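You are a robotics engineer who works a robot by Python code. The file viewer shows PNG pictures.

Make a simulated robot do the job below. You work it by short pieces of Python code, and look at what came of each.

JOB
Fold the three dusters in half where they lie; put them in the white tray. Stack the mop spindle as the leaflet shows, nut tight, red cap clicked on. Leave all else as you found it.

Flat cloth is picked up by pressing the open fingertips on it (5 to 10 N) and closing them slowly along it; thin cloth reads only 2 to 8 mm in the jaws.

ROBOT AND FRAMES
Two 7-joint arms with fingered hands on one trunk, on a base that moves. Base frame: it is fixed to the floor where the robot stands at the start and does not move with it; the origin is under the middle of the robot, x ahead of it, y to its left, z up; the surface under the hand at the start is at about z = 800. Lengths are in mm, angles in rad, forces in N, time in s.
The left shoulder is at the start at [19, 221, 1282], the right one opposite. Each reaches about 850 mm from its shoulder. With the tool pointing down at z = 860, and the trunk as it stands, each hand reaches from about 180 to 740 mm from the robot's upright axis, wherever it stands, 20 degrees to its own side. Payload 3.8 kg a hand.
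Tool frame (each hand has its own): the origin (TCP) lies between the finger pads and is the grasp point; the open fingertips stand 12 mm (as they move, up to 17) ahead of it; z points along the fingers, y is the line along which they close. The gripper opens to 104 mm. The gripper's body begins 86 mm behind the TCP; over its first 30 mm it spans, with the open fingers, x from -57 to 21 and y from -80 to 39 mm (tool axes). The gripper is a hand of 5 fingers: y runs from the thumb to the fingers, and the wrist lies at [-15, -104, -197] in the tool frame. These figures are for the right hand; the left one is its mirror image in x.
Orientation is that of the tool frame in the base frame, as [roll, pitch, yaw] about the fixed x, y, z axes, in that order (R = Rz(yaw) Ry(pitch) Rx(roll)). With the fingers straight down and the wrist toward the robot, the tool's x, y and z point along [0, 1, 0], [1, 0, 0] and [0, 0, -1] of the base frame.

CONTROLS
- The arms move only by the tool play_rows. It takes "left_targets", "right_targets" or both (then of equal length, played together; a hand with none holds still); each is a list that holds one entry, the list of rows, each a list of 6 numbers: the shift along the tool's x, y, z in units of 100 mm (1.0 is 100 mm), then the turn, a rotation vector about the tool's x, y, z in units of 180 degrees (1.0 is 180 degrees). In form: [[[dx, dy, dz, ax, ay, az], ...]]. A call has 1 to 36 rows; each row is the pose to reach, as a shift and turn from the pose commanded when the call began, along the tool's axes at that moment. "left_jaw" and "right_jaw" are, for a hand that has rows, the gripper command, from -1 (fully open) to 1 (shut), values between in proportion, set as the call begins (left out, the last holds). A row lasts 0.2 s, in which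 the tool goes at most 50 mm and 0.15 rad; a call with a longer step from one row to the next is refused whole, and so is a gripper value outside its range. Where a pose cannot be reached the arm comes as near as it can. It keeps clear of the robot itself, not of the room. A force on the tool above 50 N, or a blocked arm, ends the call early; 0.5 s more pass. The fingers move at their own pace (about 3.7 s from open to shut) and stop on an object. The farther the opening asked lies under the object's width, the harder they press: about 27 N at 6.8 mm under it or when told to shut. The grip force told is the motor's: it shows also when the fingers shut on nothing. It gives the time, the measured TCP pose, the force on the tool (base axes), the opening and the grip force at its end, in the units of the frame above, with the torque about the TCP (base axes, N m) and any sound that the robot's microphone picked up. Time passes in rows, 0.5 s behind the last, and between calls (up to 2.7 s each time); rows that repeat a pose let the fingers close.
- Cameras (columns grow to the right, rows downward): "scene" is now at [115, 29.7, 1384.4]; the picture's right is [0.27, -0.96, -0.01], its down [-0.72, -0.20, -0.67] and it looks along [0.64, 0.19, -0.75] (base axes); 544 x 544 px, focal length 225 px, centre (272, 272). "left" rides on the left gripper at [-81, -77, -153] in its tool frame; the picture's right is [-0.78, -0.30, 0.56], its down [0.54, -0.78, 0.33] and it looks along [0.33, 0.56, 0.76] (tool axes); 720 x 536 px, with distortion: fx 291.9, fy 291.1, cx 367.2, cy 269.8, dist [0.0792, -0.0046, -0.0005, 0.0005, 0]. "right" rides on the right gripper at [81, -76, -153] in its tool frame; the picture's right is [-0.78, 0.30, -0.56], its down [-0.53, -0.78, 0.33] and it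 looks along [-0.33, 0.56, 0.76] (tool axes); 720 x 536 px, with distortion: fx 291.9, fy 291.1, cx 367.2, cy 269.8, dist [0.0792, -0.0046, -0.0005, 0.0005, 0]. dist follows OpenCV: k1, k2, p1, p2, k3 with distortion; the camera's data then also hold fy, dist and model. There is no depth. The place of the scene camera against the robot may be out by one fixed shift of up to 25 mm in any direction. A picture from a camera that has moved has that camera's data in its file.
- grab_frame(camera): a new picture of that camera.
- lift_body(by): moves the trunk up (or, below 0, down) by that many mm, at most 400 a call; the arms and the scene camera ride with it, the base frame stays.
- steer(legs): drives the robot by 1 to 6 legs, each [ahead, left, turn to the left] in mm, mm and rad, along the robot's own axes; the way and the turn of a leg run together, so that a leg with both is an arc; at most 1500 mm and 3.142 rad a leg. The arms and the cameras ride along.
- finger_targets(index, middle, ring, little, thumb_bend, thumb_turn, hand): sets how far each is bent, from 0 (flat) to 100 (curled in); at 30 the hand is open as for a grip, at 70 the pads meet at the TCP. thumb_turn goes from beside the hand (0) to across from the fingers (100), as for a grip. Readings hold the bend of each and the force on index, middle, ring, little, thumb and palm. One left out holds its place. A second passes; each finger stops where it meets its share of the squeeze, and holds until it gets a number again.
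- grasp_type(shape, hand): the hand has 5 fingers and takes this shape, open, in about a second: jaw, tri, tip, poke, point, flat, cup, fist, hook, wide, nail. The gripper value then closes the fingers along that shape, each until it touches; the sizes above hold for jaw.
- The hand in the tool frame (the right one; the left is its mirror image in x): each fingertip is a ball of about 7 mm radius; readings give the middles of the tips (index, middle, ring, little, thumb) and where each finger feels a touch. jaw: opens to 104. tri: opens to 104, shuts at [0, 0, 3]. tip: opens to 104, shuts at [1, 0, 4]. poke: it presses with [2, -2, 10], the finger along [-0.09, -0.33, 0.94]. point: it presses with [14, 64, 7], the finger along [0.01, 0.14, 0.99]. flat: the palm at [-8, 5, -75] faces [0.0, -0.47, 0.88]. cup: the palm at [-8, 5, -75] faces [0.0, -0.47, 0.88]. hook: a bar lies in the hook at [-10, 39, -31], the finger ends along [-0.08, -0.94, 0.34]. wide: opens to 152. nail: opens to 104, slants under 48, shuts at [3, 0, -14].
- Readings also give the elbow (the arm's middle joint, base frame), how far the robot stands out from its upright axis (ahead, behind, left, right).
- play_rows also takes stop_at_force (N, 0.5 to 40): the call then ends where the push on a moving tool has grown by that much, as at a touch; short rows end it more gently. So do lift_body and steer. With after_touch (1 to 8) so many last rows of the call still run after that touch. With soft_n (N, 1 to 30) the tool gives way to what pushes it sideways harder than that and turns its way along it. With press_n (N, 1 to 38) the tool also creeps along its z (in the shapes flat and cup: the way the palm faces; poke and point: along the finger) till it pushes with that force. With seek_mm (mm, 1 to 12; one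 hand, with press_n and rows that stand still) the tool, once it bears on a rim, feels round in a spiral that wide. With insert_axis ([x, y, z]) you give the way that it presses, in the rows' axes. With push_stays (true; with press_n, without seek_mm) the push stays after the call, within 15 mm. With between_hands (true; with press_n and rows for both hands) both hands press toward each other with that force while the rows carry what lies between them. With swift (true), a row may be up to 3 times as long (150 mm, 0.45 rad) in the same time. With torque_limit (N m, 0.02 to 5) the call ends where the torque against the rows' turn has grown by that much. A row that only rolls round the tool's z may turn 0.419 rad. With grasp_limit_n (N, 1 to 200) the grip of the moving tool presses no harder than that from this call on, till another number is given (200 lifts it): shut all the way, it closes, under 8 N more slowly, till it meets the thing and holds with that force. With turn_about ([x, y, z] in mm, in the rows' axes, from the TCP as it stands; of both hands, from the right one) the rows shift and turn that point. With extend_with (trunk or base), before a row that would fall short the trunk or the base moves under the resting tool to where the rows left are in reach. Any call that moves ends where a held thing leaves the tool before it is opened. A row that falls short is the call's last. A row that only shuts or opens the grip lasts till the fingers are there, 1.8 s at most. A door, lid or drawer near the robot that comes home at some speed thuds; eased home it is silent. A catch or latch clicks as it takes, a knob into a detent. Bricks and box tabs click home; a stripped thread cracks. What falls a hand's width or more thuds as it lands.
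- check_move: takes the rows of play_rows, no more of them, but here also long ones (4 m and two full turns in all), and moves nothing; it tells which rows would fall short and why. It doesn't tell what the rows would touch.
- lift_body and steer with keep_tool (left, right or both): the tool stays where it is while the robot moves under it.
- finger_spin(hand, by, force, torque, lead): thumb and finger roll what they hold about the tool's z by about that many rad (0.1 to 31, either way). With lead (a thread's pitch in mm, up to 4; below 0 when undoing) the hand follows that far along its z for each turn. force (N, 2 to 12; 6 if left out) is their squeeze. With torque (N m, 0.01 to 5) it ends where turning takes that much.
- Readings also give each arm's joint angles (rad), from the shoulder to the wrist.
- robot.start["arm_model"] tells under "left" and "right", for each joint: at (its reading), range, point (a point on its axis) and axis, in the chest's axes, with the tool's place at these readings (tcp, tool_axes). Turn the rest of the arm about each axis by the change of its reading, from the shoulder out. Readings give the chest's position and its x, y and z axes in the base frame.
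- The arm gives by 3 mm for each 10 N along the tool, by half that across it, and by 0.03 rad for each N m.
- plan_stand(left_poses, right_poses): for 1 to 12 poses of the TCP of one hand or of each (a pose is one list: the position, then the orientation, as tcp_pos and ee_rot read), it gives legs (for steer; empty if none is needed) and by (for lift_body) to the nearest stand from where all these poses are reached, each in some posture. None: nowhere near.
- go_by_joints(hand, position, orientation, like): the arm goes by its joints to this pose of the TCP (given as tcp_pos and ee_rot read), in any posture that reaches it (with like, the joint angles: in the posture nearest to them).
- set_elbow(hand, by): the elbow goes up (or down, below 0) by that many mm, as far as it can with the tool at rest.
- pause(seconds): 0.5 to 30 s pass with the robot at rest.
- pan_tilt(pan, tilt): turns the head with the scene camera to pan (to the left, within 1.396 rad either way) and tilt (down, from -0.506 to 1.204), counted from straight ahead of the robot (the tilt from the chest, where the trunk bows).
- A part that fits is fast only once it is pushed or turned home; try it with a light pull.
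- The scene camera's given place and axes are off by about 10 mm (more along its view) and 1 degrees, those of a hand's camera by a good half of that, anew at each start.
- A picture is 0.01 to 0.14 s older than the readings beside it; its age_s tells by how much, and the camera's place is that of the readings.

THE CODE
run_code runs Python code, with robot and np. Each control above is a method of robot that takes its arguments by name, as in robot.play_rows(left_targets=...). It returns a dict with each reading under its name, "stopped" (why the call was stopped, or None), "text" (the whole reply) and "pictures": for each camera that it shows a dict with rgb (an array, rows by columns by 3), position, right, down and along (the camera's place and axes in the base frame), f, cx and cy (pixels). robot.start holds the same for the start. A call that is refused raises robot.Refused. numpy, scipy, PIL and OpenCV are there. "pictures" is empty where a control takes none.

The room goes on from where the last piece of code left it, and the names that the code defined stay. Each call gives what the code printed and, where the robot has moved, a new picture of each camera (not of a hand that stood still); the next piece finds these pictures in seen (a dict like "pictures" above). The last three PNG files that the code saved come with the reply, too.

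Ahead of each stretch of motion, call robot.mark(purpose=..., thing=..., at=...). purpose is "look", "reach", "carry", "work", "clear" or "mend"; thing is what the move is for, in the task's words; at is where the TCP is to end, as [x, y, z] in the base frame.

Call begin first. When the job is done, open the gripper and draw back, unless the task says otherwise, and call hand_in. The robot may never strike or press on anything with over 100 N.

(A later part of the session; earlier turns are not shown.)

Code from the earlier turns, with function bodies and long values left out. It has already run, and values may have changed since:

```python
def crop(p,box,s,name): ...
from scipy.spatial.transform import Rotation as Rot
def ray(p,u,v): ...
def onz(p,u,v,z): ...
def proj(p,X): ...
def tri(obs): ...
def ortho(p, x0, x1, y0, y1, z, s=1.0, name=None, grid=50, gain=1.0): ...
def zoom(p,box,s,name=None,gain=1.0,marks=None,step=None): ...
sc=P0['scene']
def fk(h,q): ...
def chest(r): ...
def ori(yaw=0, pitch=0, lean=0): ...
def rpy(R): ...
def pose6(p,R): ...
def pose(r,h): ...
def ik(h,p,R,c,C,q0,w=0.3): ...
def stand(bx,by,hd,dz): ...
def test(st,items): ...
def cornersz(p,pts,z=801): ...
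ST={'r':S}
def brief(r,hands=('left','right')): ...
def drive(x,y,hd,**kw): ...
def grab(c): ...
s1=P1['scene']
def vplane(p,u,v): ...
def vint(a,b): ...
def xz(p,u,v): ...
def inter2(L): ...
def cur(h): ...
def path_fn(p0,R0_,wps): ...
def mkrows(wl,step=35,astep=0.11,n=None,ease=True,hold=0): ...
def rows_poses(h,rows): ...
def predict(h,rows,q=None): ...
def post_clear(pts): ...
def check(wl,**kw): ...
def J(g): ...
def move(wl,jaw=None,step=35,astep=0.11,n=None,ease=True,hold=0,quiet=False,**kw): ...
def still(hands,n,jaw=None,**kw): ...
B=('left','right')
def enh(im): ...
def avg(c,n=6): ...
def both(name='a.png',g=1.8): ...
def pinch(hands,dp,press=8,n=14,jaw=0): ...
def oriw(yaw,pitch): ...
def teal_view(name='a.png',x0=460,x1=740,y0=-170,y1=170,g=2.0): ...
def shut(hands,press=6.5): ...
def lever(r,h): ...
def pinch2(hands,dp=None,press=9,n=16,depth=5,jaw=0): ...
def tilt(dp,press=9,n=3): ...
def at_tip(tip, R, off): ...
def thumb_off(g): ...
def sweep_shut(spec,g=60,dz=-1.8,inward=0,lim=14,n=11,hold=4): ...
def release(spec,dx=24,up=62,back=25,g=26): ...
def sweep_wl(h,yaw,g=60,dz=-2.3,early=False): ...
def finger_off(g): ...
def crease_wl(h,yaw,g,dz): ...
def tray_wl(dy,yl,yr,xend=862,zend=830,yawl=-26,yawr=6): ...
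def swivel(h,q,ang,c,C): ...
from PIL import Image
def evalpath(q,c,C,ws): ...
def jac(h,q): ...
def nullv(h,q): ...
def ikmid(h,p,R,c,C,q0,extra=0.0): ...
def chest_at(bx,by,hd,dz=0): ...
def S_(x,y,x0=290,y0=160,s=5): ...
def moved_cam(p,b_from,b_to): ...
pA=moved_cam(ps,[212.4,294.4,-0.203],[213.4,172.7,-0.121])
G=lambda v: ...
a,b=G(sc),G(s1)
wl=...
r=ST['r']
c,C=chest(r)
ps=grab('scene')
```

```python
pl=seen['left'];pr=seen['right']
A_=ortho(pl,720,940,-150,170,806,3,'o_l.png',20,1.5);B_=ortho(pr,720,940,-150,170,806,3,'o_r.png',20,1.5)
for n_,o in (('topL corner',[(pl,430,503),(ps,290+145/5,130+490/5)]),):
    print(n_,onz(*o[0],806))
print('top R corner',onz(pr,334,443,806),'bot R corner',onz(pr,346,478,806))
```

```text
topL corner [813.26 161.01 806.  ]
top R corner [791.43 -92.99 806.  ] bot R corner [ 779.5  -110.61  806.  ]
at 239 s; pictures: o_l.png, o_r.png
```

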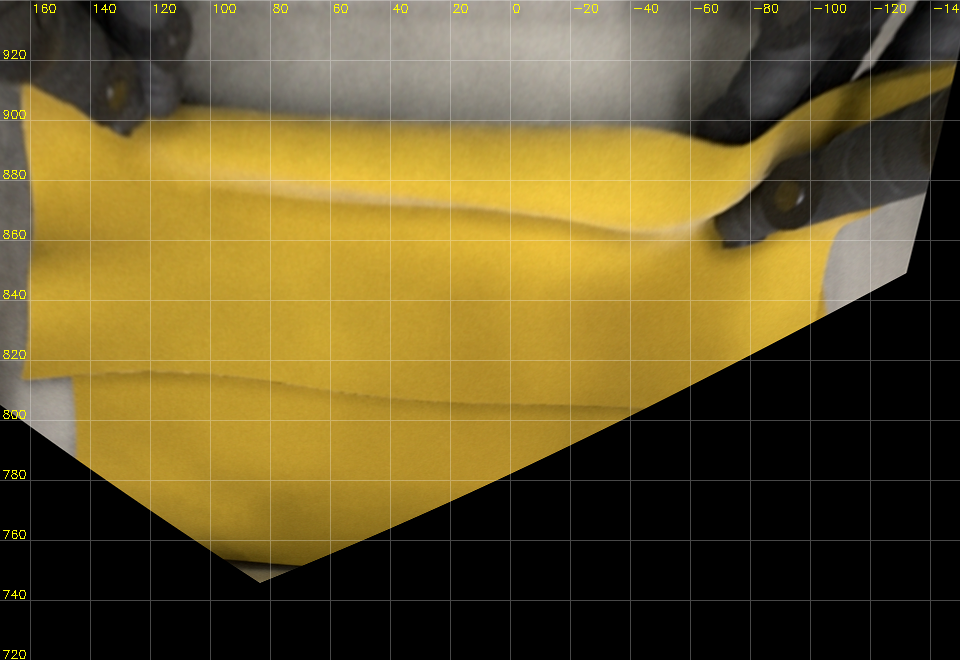

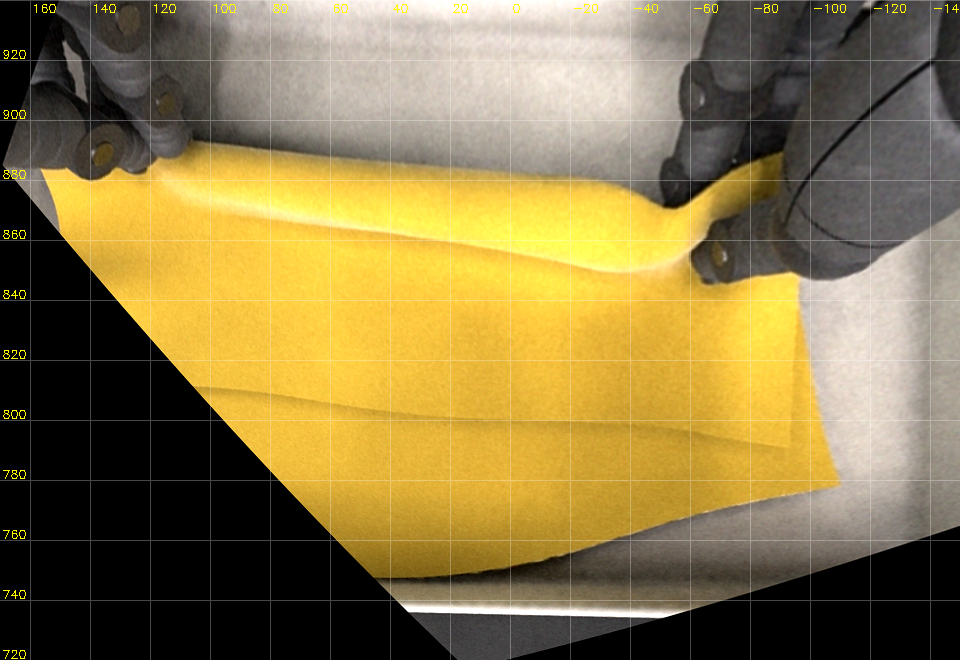

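```python
w={'left':[([901,102,835],oriw(-26,8))],'right':[([867,-72,826],oriw(6,-9))]}
wr={'left':[([902,102,838],oriw(-26,8)),([898,102,856],oriw(-26,8)),([880,102,868],oriw(-26,9))],
    'right':[([869,-72,826],oriw(6,-9)),([877,-72,842],oriw(6,-5)),([866,-72,874],oriw(6,6))]}
check({h:w[h]+wr[h] for h in B},step=10)
print(thumb_off(44),finger_off(44))
```

```text
11 rows; right hand would fall short: row 3 (row 3: the arm is stretched; short by 6.0 mm and 0.0 rad; another posture of the arm reaches the last pose; with extend_with the robot looks for a place from which the rows are in reach)
left fingertips at the last pose, as now bent (base frame): [[879.0, 95.0, 864.0], [889.0, 110.0, 864.0], [892.0, 126.0, 870.0], [896.0, 139.0, 883.0], [876.0, 104.0, 865.0]]
right fingertips at the last pose, as now bent (base frame): [[870.0, -63.0, 869.0], [871.0, -83.0, 869.0], [868.0, -99.0, 874.0], [871.0, -115.0, 887.0], [860.0, -73.0, 870.0]]
  left maxerr 0.0 q [ 1.28 -0.01 -1.18  0.87  0.49 -0.96  0.67] elbow [ 562.  422. 1060.] post 414
  right maxerr 2.2 q [ 0.96  0.22 -0.17  1.04  0.49 -1.13 -0.3 ] elbow [427. -34. 996.] post 129
[0, -29.0, 3] [0, 29.0, 4]
at 239 s; pictures: scene
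```

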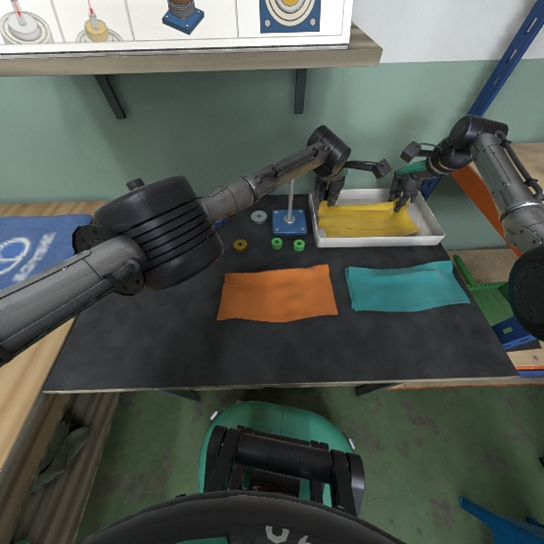

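```python
w={'left':[([901,102,835],oriw(-26,8))],'right':[([866,-72,825],oriw(6,-5))]}
move(w,n=3,quiet=True)
robot.mark(purpose="clear",thing="yellow duster",at=[866,-72,874])
wr={'left':[([902,102,838],oriw(-26,8)),([898,102,856],oriw(-26,8)),([880,102,868],oriw(-26,9))],
    'right':[([868,-72,825],oriw(6,-5)),([877,-72,842],oriw(6,-1)),([866,-72,874],oriw(6,8))]}
move(wr,jaw=44,n=12)
pl=grab('left');pr=grab('right');ps=grab('scene')
A_=ortho(pl,720,940,-150,170,806,3,'o_l.png',20,1.5);B_=ortho(pr,720,940,-150,170,806,3,'o_r.png',20,1.5);zoom(ps,(290,130,490,290),5,'z_s.png')
```

```text
t 242.7 stopped: None | base [212.4, 294.5, -0.203] chest [217.3, 296.1, 1170.2]
  left [880.0, 102.1, 867.2] [3.0, -0.067, 1.125] F [-0.1, 0.3, -0.4] T [-0.02, -0.02, -0.03] gap 43.2 grip 0.0 ff [0.0, 0.1, 0.0, 0.0, 0.1, 0.0] el [574.0, 428.0, 1091.2]
  right [865.4, -71.3, 874.4] [2.999, 0.012, 1.674] F [0.3, -0.2, -0.4] T [0.03, 0.01, 0.02] gap 43.9 grip 0.2 ff [0.1, 0.0, 0.0, 0.1, 0.0, 0.0] el [419.9, -34.1, 987.9]
  * left joints allow a turn about the tool's z of : [0.698, -0.698]
  * right joints allow a turn about the tool's z of : [1.571, -0.698]
  * stops so far : 1
at 243 s; pictures: scene, right, left, o_l.png, o_r.png, z_s.png
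```

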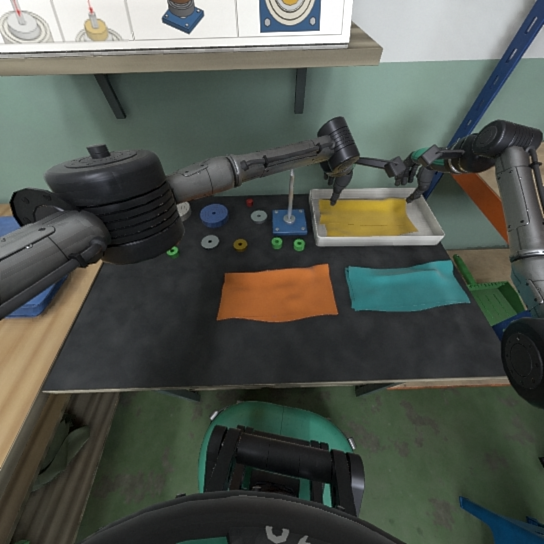

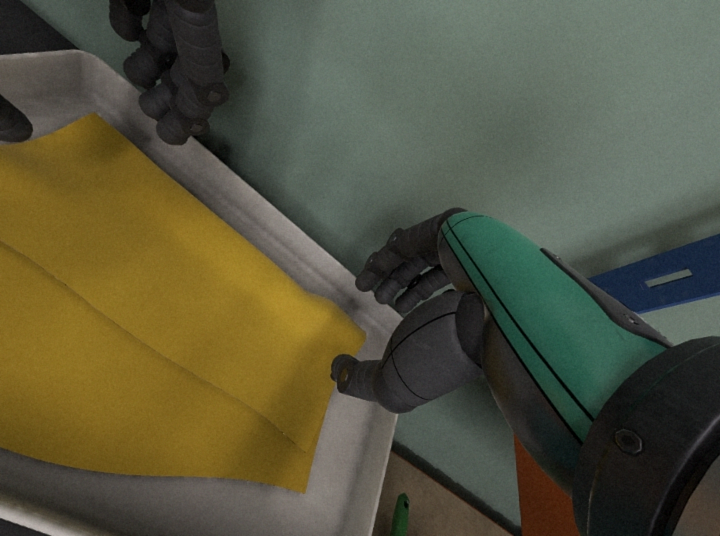

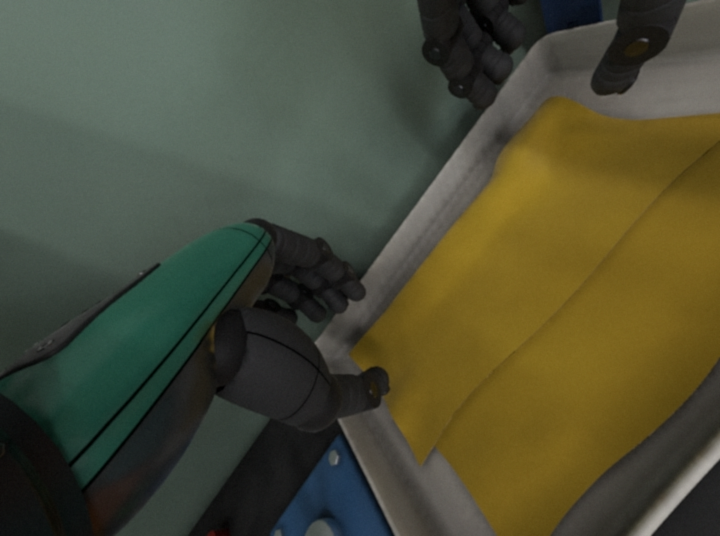

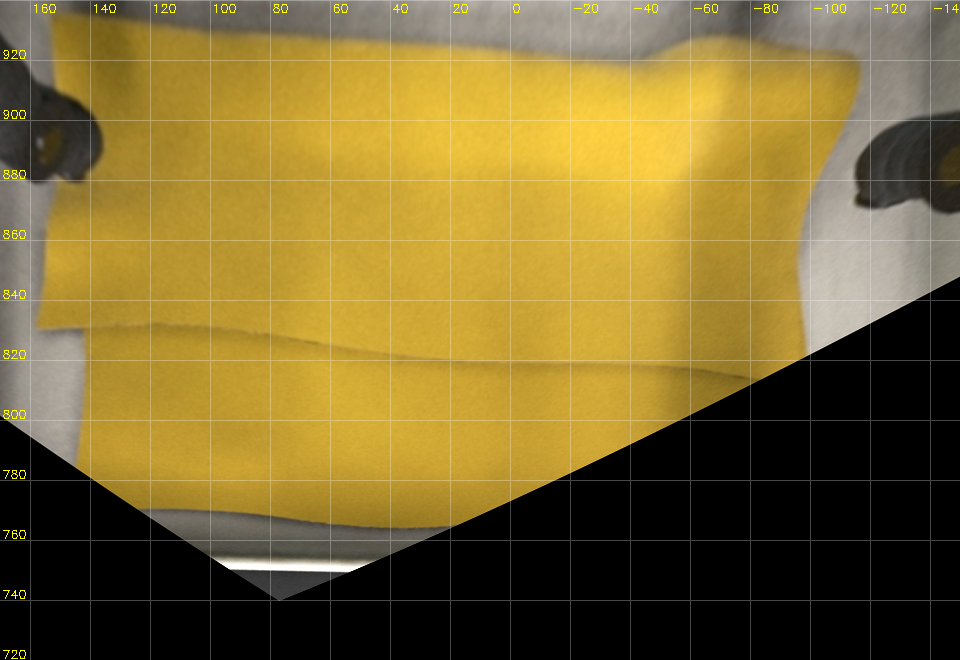

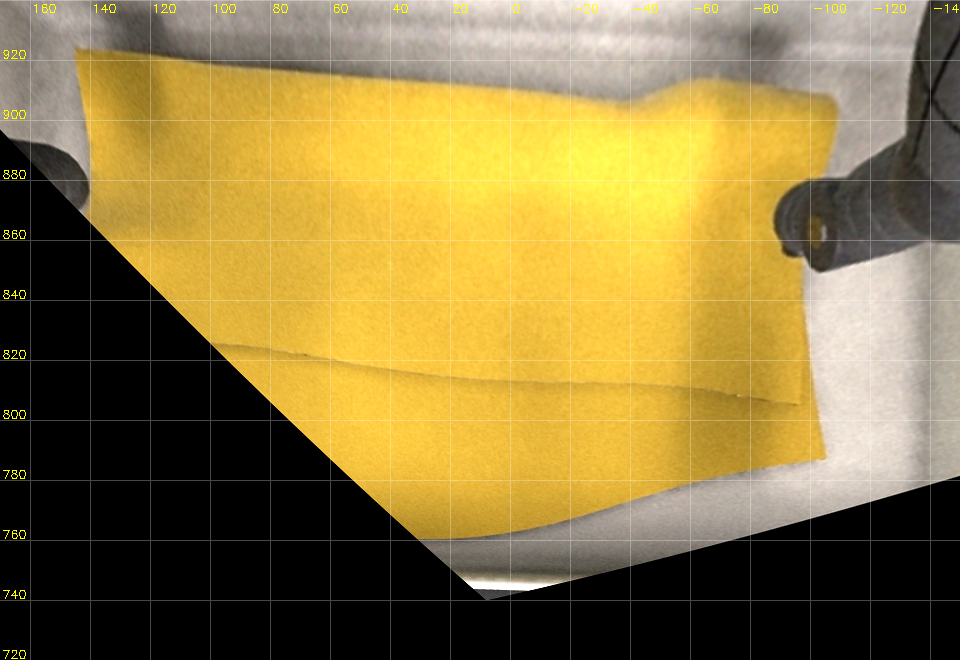

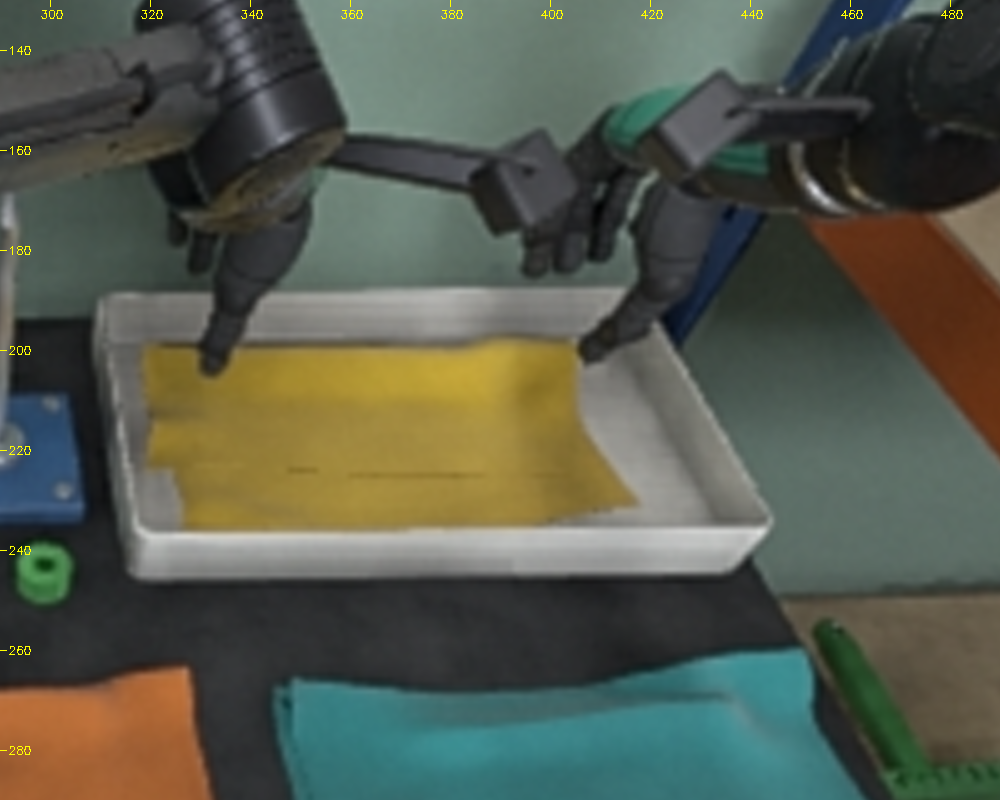

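```python
RL=oriw(-26,12);RR_=oriw(14,12);g=24
tl=np.array([852,118,817.]);tr=np.array([836,-68,815.])
pL=at_tip(tl,RL,thumb_off(g));pR=at_tip(tr,RR_,thumb_off(g));print(pL,pR)
pL=pL[0] if isinstance(pL,tuple) else pL; pR=pR[0] if isinstance(pR,tuple) else pR
w={'left':[(pL+[0,0,22],RL),(pL,RL)],'right':[(pR+[0,0,22],RR_),(pR,RR_)]}
check(w,step=14)
c,C=chest(ST['r']);q=np.array(ST['r']['right_joint angles'])
for p_ in (pR,pR+[-26,-8,0]):
    q,e,pts=ikmid('right',p_,RR_,c,C,q);print(e.round(1),pts[3].round(),post_clear(pts).round())
```

```text
[868.08 109.67 823.48] [853.41 -63.4  821.77]
6 rows; every row is in reach
left fingertips at the last pose, as now bent (base frame): [[892.0, 92.0, 825.0], [899.0, 107.0, 827.0], [906.0, 122.0, 832.0], [912.0, 134.0, 846.0], [842.0, 123.0, 816.0]]
right fingertips at the last pose, as now bent (base frame): [[880.0, -51.0, 823.0], [884.0, -67.0, 824.0], [888.0, -82.0, 829.0], [890.0, -98.0, 842.0], [825.0, -71.0, 813.0]]
  left maxerr 0.0 q [ 1.35  0.07 -1.54  0.95  0.55 -0.84  0.96] elbow [ 570.  441. 1068.] post 410
  right maxerr 0.0 q [ 0.8   0.24 -0.15  1.09  0.63 -0.97 -0.53] elbow [396. -34. 963.] post 119
0.0 [390. -68. 979.] 103.0
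0.0 [363. -91. 974.] 86.0
at 243 s; pictures: scene
```

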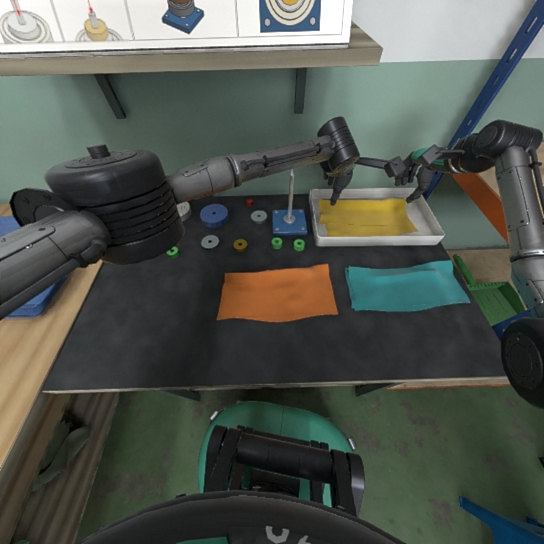

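```python
robot.mark(purpose="work",thing="yellow duster",at=[827,-71,818])
move(w,jaw=g,n=7)
still(B,3,press_n=3)
def dragw(d):
    return {h:[(pose(ST['r'],h)[0]+np.r_[v,0],pose(ST['r'],h)[1])] for h,v in d.items()}
move(dragw({'left':[-30,-5],'right':[-13,-4]}),n=5,press_n=3)
pl=grab('left');pr=grab('right');ps=grab('scene')
A_=ortho(pl,720,940,-150,170,806,3,'o_l.png',20,1.5);B_=ortho(pr,720,940,-150,170,806,3,'o_r.png',20,1.5);zoom(ps,(290,130,490,290),5,'z_s.png')
```

```text
t 244.4 stopped: None | base [212.4, 294.5, -0.203] chest [217.4, 296.1, 1170.2]
  left [867.9, 109.5, 823.8] [2.954, -0.086, 1.121] F [-0.1, 0.1, -0.3] T [-0.01, -0.02, -0.01] gap 24.7 grip 0.2 ff [0.0, 0.0, 0.0, 0.0, 0.0, 0.0] el [570.1, 442.0, 1067.0]
  right [853.8, -63.7, 821.5] [2.939, 0.052, 1.813] F [-0.3, -0.2, 0.0] T [0.04, -0.03, 0.02] gap 22.4 grip 0.0 ff [0.0, 0.1, 0.0, 0.0, 0.1, 0.0] el [396.9, -34.9, 963.8]
  * left joints allow a turn about the tool's z of : [0.524, -0.698]
  * right joints allow a turn about the tool's z of : [1.92, -0.698]
  * stops so far : 1
t 245.5 stopped: None | base [212.3, 294.5, -0.203] chest [216.3, 296.3, 1170.1]
  left [867.7, 109.5, 823.5] [2.954, -0.086, 1.121] F [-1.4, 0.6, 4.3] T [0.02, 0.07, 0.0] gap 22.2 grip 0.1 ff [0.0, 0.0, 0.0, 0.0, 0.1, 0.0] el [568.9, 440.9, 1066.9]
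  right [853.0, -63.7, 819.8] [2.939, 0.052, 1.813] F [-0.3, -0.5, 2.6] T [0.04, 0.04, 0.04] gap 23.8 grip 0.1 ff [0.1, 0.1, 0.0, 0.0, 0.0, 0.1] el [396.9, -34.0, 963.9]
  * left_mean force : [-0.81, 0.26, 2.25]
  * right_mean force : [-0.41, -0.34, 1.36]
  * left joints allow a turn about the tool's z of : [0.524, -0.698]
  * right joints allow a turn about the tool's z of : [1.92, -0.698]
  * stops so far : 1
t 247.0 stopped: None | base [212.4, 294.5, -0.203] chest [216.7, 296.7, 1170.1]
  left [840.6, 105.4, 821.8] [2.952, -0.087, 1.121] F [2.4, 0.2, 5.9] T [0.06, -0.03, -0.02] gap 23.0 grip 0.0 ff [0.1, 0.0, 0.0, 0.1, 0.1, 0.0] el [570.0, 453.9, 1060.0]
  right [842.0, -66.1, 819.8] [2.937, 0.052, 1.813] F [1.6, 0.1, 3.9] T [0.06, -0.02, 0.03] gap 23.5 grip 0.0 ff [0.0, 0.1, 0.0, 0.0, 0.1, 0.1] el [385.9, -37.9, 956.1]
  * left joints allow a turn about the tool's z of : [0.698, -0.873]
  * right joints allow a turn about the tool's z of : [1.92, -0.698]
  * stops so far : 1
at 247 s; pictures: scene, right, left, o_l.png, o_r.png, z_s.png
```

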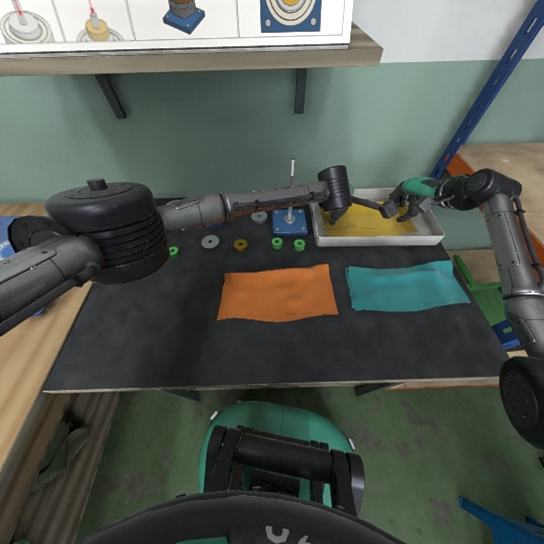

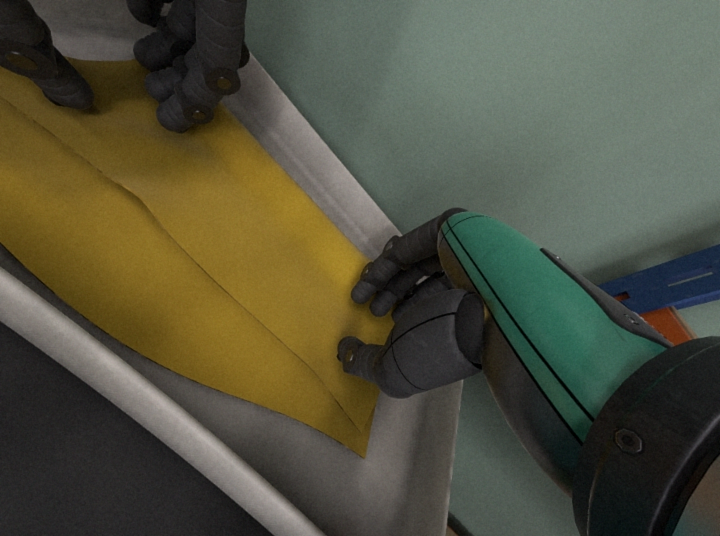

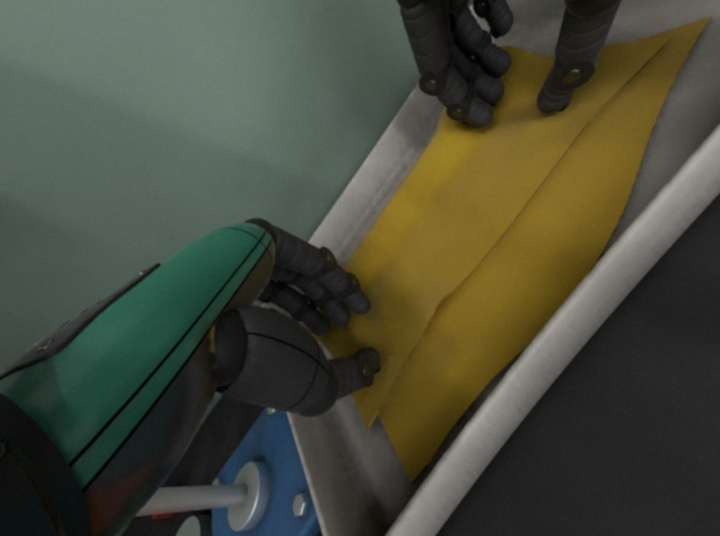

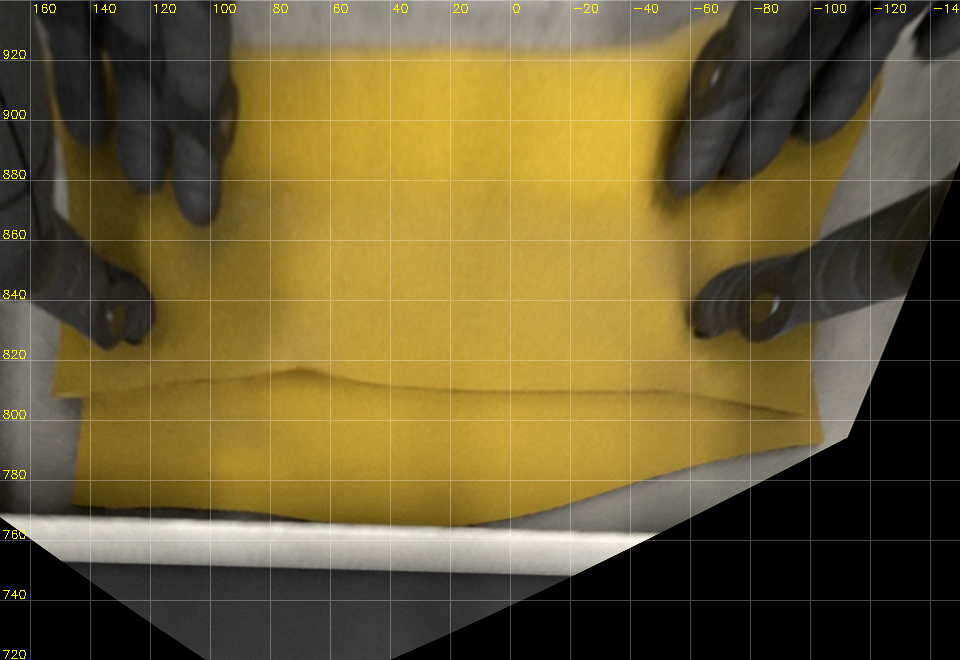

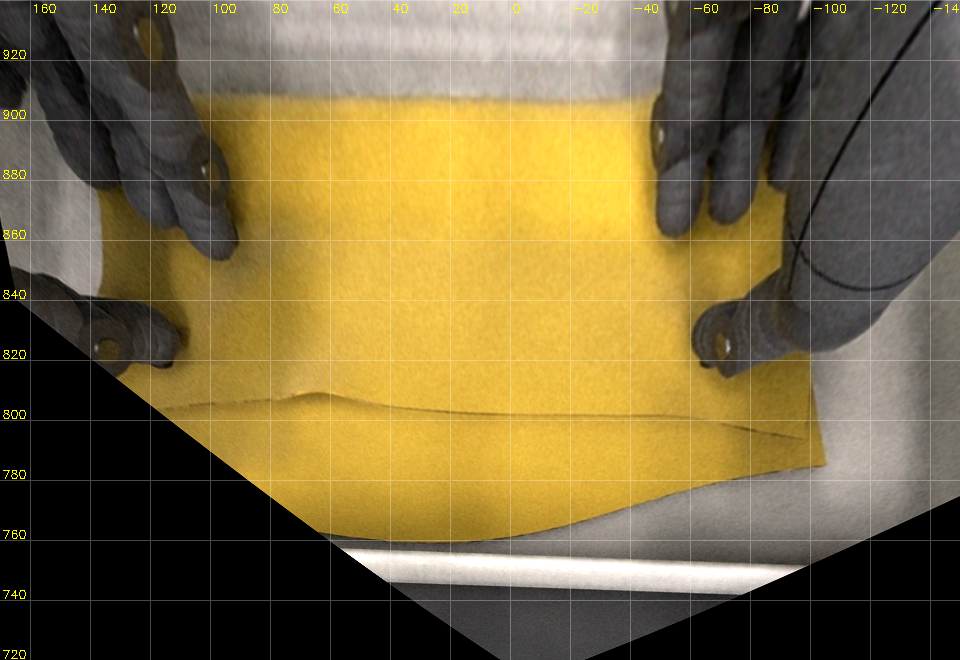

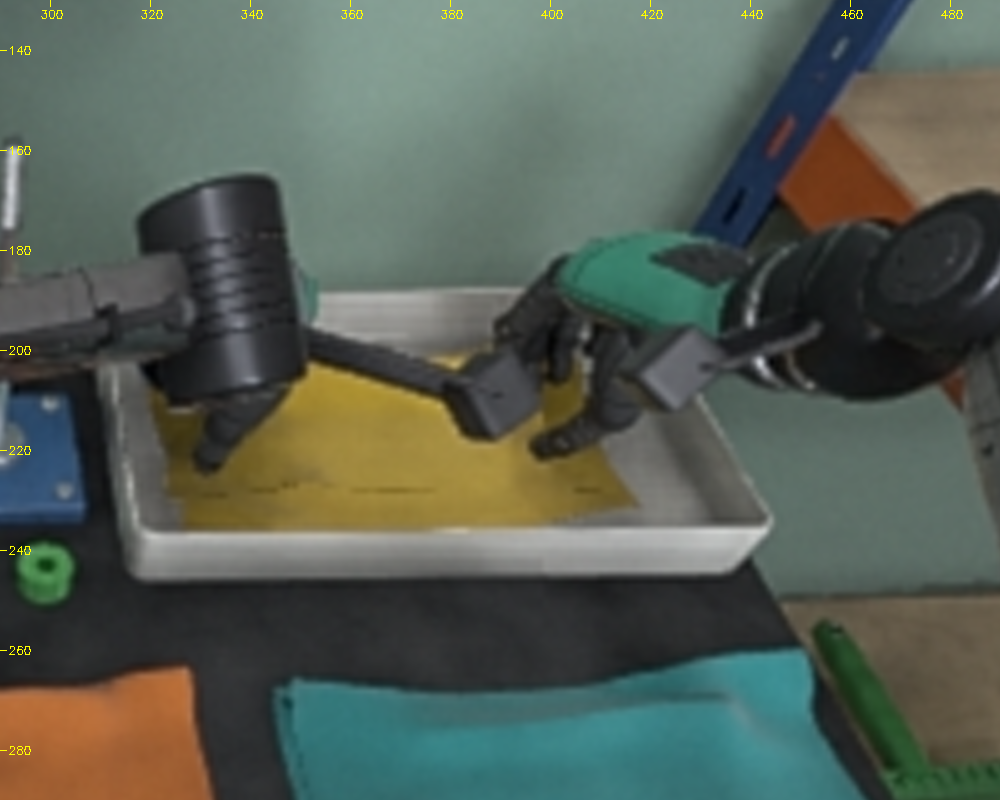

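```python
pL=pose(ST['r'],'left')[0];pR=pose(ST['r'],'right')[0]
move({'left':[(pL+[-40,-6,-0.6],oriw(-26,9))],'right':[(pR+[-20,-7,0],oriw(14,12))]},n=7,press_n=3)
pl=grab('left');pr=grab('right');ps=grab('scene')
A_=ortho(pl,720,940,-150,170,806,3,'o_l.png',20,1.5);B_=ortho(pr,720,940,-150,170,806,3,'o_r.png',20,1.5);zoom(ps,(290,130,490,290),5,'z_s.png')
```

```text
t 249.0 stopped: None | base [212.4, 294.5, -0.203] chest [216.8, 296.8, 1170.1]
  left [800.5, 99.2, 821.5] [3.002, -0.071, 1.12] F [2.2, 0.8, 6.0] T [0.03, 0.07, -0.06] gap 23.4 grip 0.1 ff [0.0, 0.0, 0.1, 0.0, 0.0, 0.1] el [568.9, 462.1, 1055.0]
  right [822.1, -73.3, 820.2] [2.942, 0.05, 1.814] F [2.0, 0.5, 4.7] T [0.05, 0.05, 0.02] gap 25.2 grip 0.1 ff [0.0, 0.0, 0.0, 0.0, 0.1, 0.0] el [368.0, -44.1, 946.0]
  * left joints allow a turn about the tool's z of : [1.396, -1.047]
  * right joints allow a turn about the tool's z of : [2.269, -0.873]
  * stops so far : 1
at 249 s; pictures: scene, right, left, o_l.png, o_r.png, z_s.png
```

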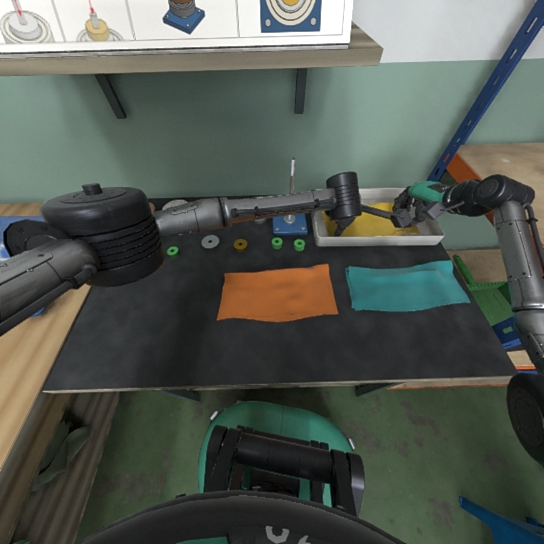

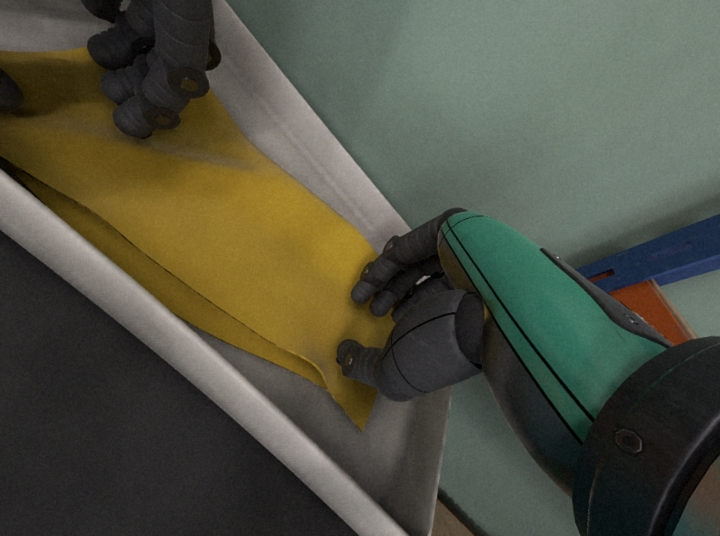

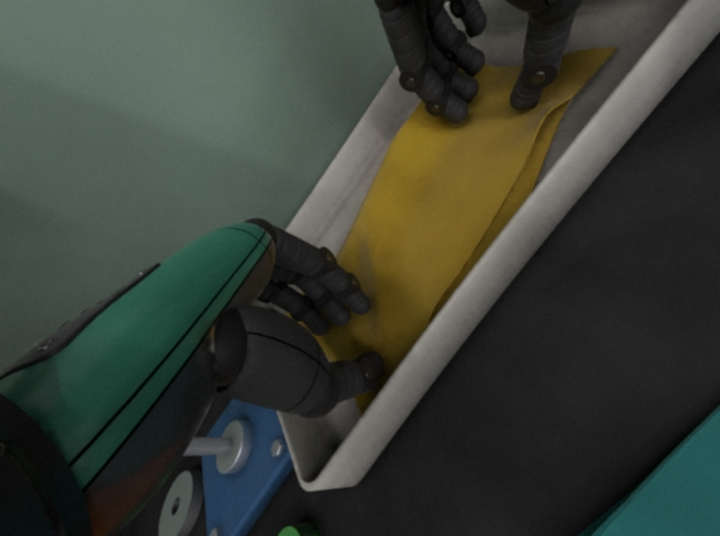

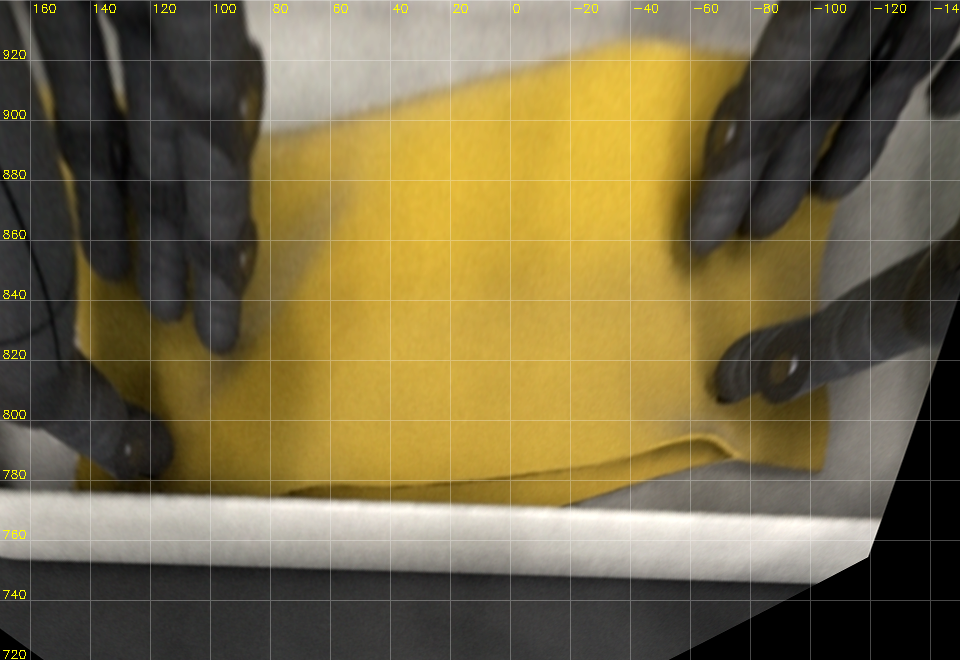

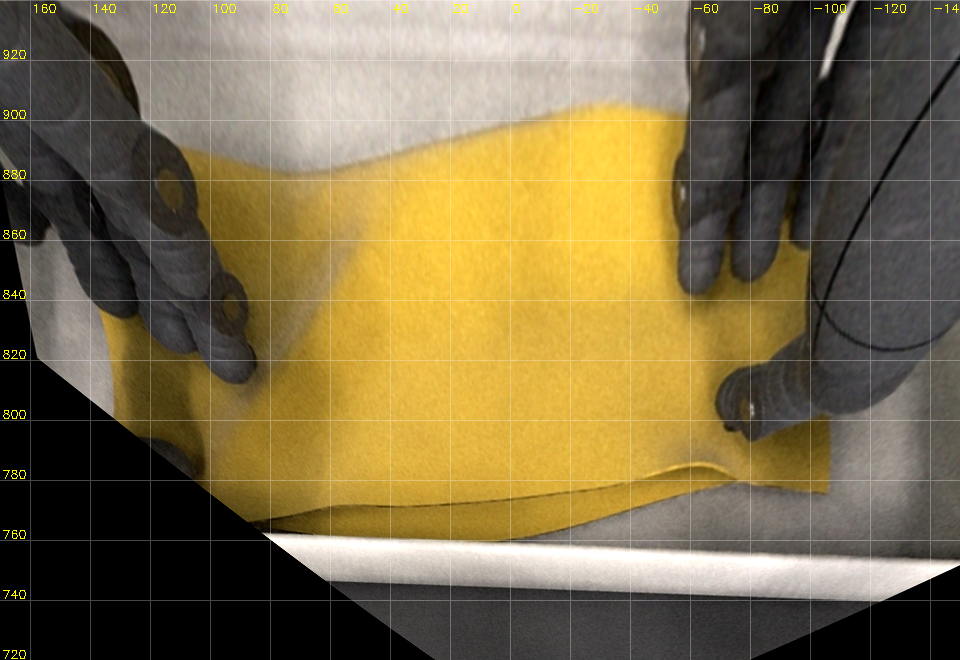

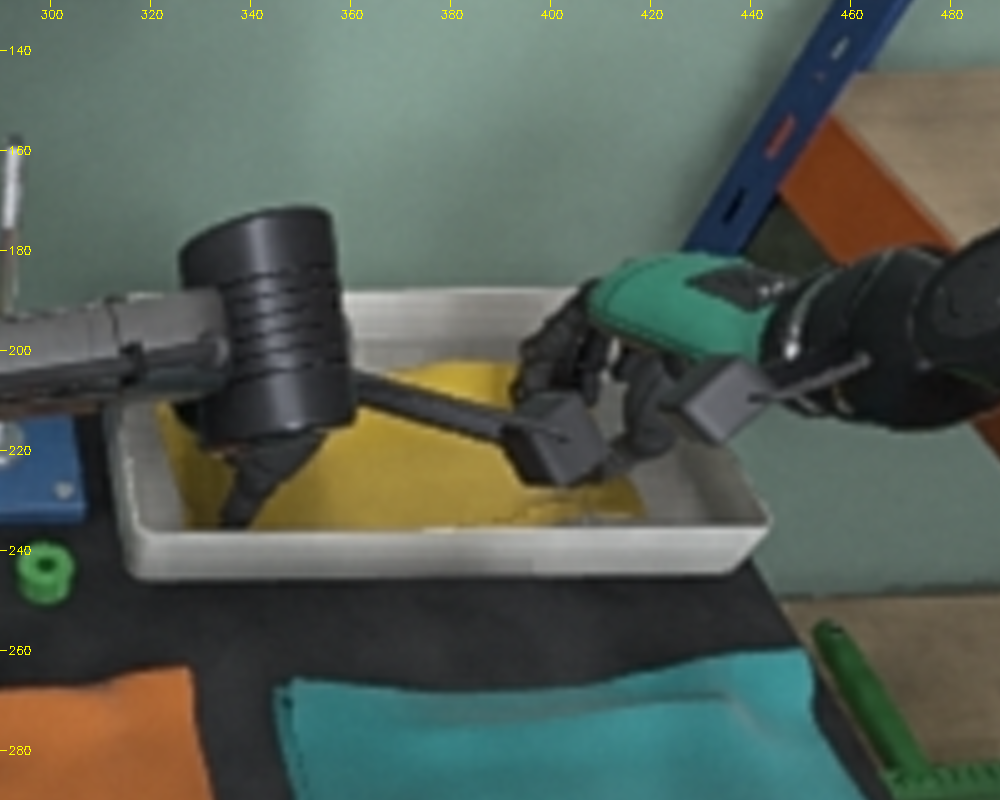

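```python
def postchk(wl,extra=(0,12)):
    c,C=chest(ST['r']);q=np.array(ST['r']['right_joint angles'])
    for p,R in wl['right']:
        o=[]
        for ex in extra:
            q2,e,pts=ikmid('right',p,R,c,C,q,ex);o.append(round(post_clear(pts)))
            if ex==0: q=q2;el=pts[3].round()
        print('  ',np.round(p),'err %.1f'%e,'elbow',el,'post',o,q.round(2))
pL=pose(ST['r'],'left')[0];pR=pose(ST['r'],'right')[0]
w={'left':[(pL+[2,0,30],oriw(-26,8)),([775,96,886],oriw(-27,5)),([715,90,886],oriw(-29,2)),([668,86,868],oriw(-30,1.5))],
   'right':[(pR+[0,0,30],oriw(12,10)),([790,-78,886],oriw(7,6)),([722,-86,886],oriw(1,3)),([668,-95,866],oriw(-3,1.5))]}
check(w,step=30);postchk(w);postchk({'right':[([668,-95,812],oriw(-3,1.5)),([645,-95,812],oriw(-3,0)),([655,-88,860],oriw(-3,0)),([700,-78,905],oriw(-3,0))]})
```

```text
9 rows; every row is in reach
left fingertips at the last pose, as now bent (base frame): [[680.0, 71.0, 861.0], [689.0, 85.0, 861.0], [698.0, 100.0, 865.0], [706.0, 112.0, 878.0], [648.0, 96.0, 861.0]]
right fingertips at the last pose, as now bent (base frame): [[686.0, -91.0, 859.0], [685.0, -108.0, 859.0], [685.0, -124.0, 863.0], [686.0, -140.0, 875.0], [647.0, -95.0, 859.0]]
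  left maxerr 0.0 q [ 1.32  0.2  -1.49  1.66  0.59 -1.33  1.17] elbow [ 573.  480. 1062.] post 330
  right maxerr 0.0 q [ 0.32  0.41  0.07  1.93  0.49 -1.45 -0.05] elbow [268. -60. 910.] post 85
   [822. -73. 850.] err 0.0 elbow [364. -98. 982.] post [84, 71] [ 0.8   0.53 -0.44  1.29  0.82 -0.97 -0.23]
   [790 -78 886] err 0.0 elbow [ 349. -119.  991.] post [74, 60] [ 0.79  0.62 -0.44  1.47  0.79 -1.13 -0.02]
   [722 -86 886] err 0.0 elbow [ 292. -157. 1001.] post [63, 54] [ 0.64  0.84 -0.44  1.76  0.81 -1.18  0.24]
   [668 -95 866] err 0.0 elbow [ 240. -182. 1021.] post [64, 58] [ 0.46  1.02 -0.4   1.93  0.83 -1.11  0.41]
   [668 -95 812] err 0.0 elbow [ 235. -170. 1001.] post [67, 61] [ 0.38  0.96 -0.43  1.85  0.74 -1.    0.39]
   [645 -95 812] err 0.0 elbow [ 220. -181. 1017.] post [69, 63] [ 0.33  1.04 -0.42  1.92  0.77 -0.99  0.44]
   [655 -88 860] err 0.0 elbow [ 234. -184. 1025.] post [70, 64] [ 0.43  1.05 -0.41  1.97  0.83 -1.12  0.44]
   [700 -78 905] err 0.0 elbow [ 289. -163. 1007.] post [71, 62] [ 0.65  0.87 -0.43  1.85  0.8  -1.31  0.36]
at 249 s; pictures: scene
```

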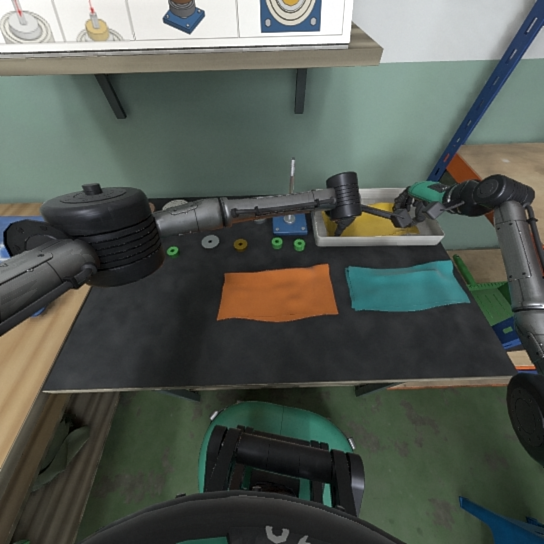

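```python
robot.mark(purpose="reach",thing="teal duster",at=[668,-95,866])
w={'left':[(pL+[2,0,30],oriw(-26,8)),([775,100,886],oriw(-28,5)),([715,96,886],oriw(-31,2)),([668,86,868],oriw(-31,1.5))],
   'right':[(pR+[0,0,30],oriw(12,10)),([790,-74,886],oriw(5,6)),([722,-80,886],oriw(-2,3)),([668,-95,866],oriw(-4,1.5))]}
move(w,step=26,jaw=46)
pl=grab('left');pr=grab('right');ps=grab('scene')
A_=ortho(pl,540,940,-170,170,804,2.5,'o_l.png',20,1.5);B_=ortho(pr,540,940,-170,170,804,2.5,'o_r.png',20,1.5);zoom(ps,(290,160,490,320),5,'z_s.png')
```

```text
t 251.5 stopped: None | base [212.4, 294.5, -0.203] chest [217.0, 296.0, 1170.7]
  left [666.3, 84.9, 864.7] [3.115, -0.01, 1.034] F [-0.3, 0.1, -0.2] T [-0.01, -0.04, 0.0] gap 46.1 grip 0.0 ff [0.1, 0.1, 0.0, 0.1, 0.0, 0.0] el [573.1, 481.1, 1059.0]
  right [667.1, -96.3, 862.8] [3.113, -0.003, 1.499] F [0.3, 0.2, -0.3] T [-0.02, 0.01, -0.03] gap 46.5 grip 0.1 ff [0.0, 0.1, 0.0, 0.1, 0.0, 0.0] el [264.0, -62.8, 911.2]
  * left joints allow a turn about the tool's z of : [2.269, -1.571]
  * right joints allow a turn about the tool's z of : [2.443, -3.142]
  * stops so far : 1
at 251 s; pictures: scene, right, left, o_l.png, o_r.png, z_s.png
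```

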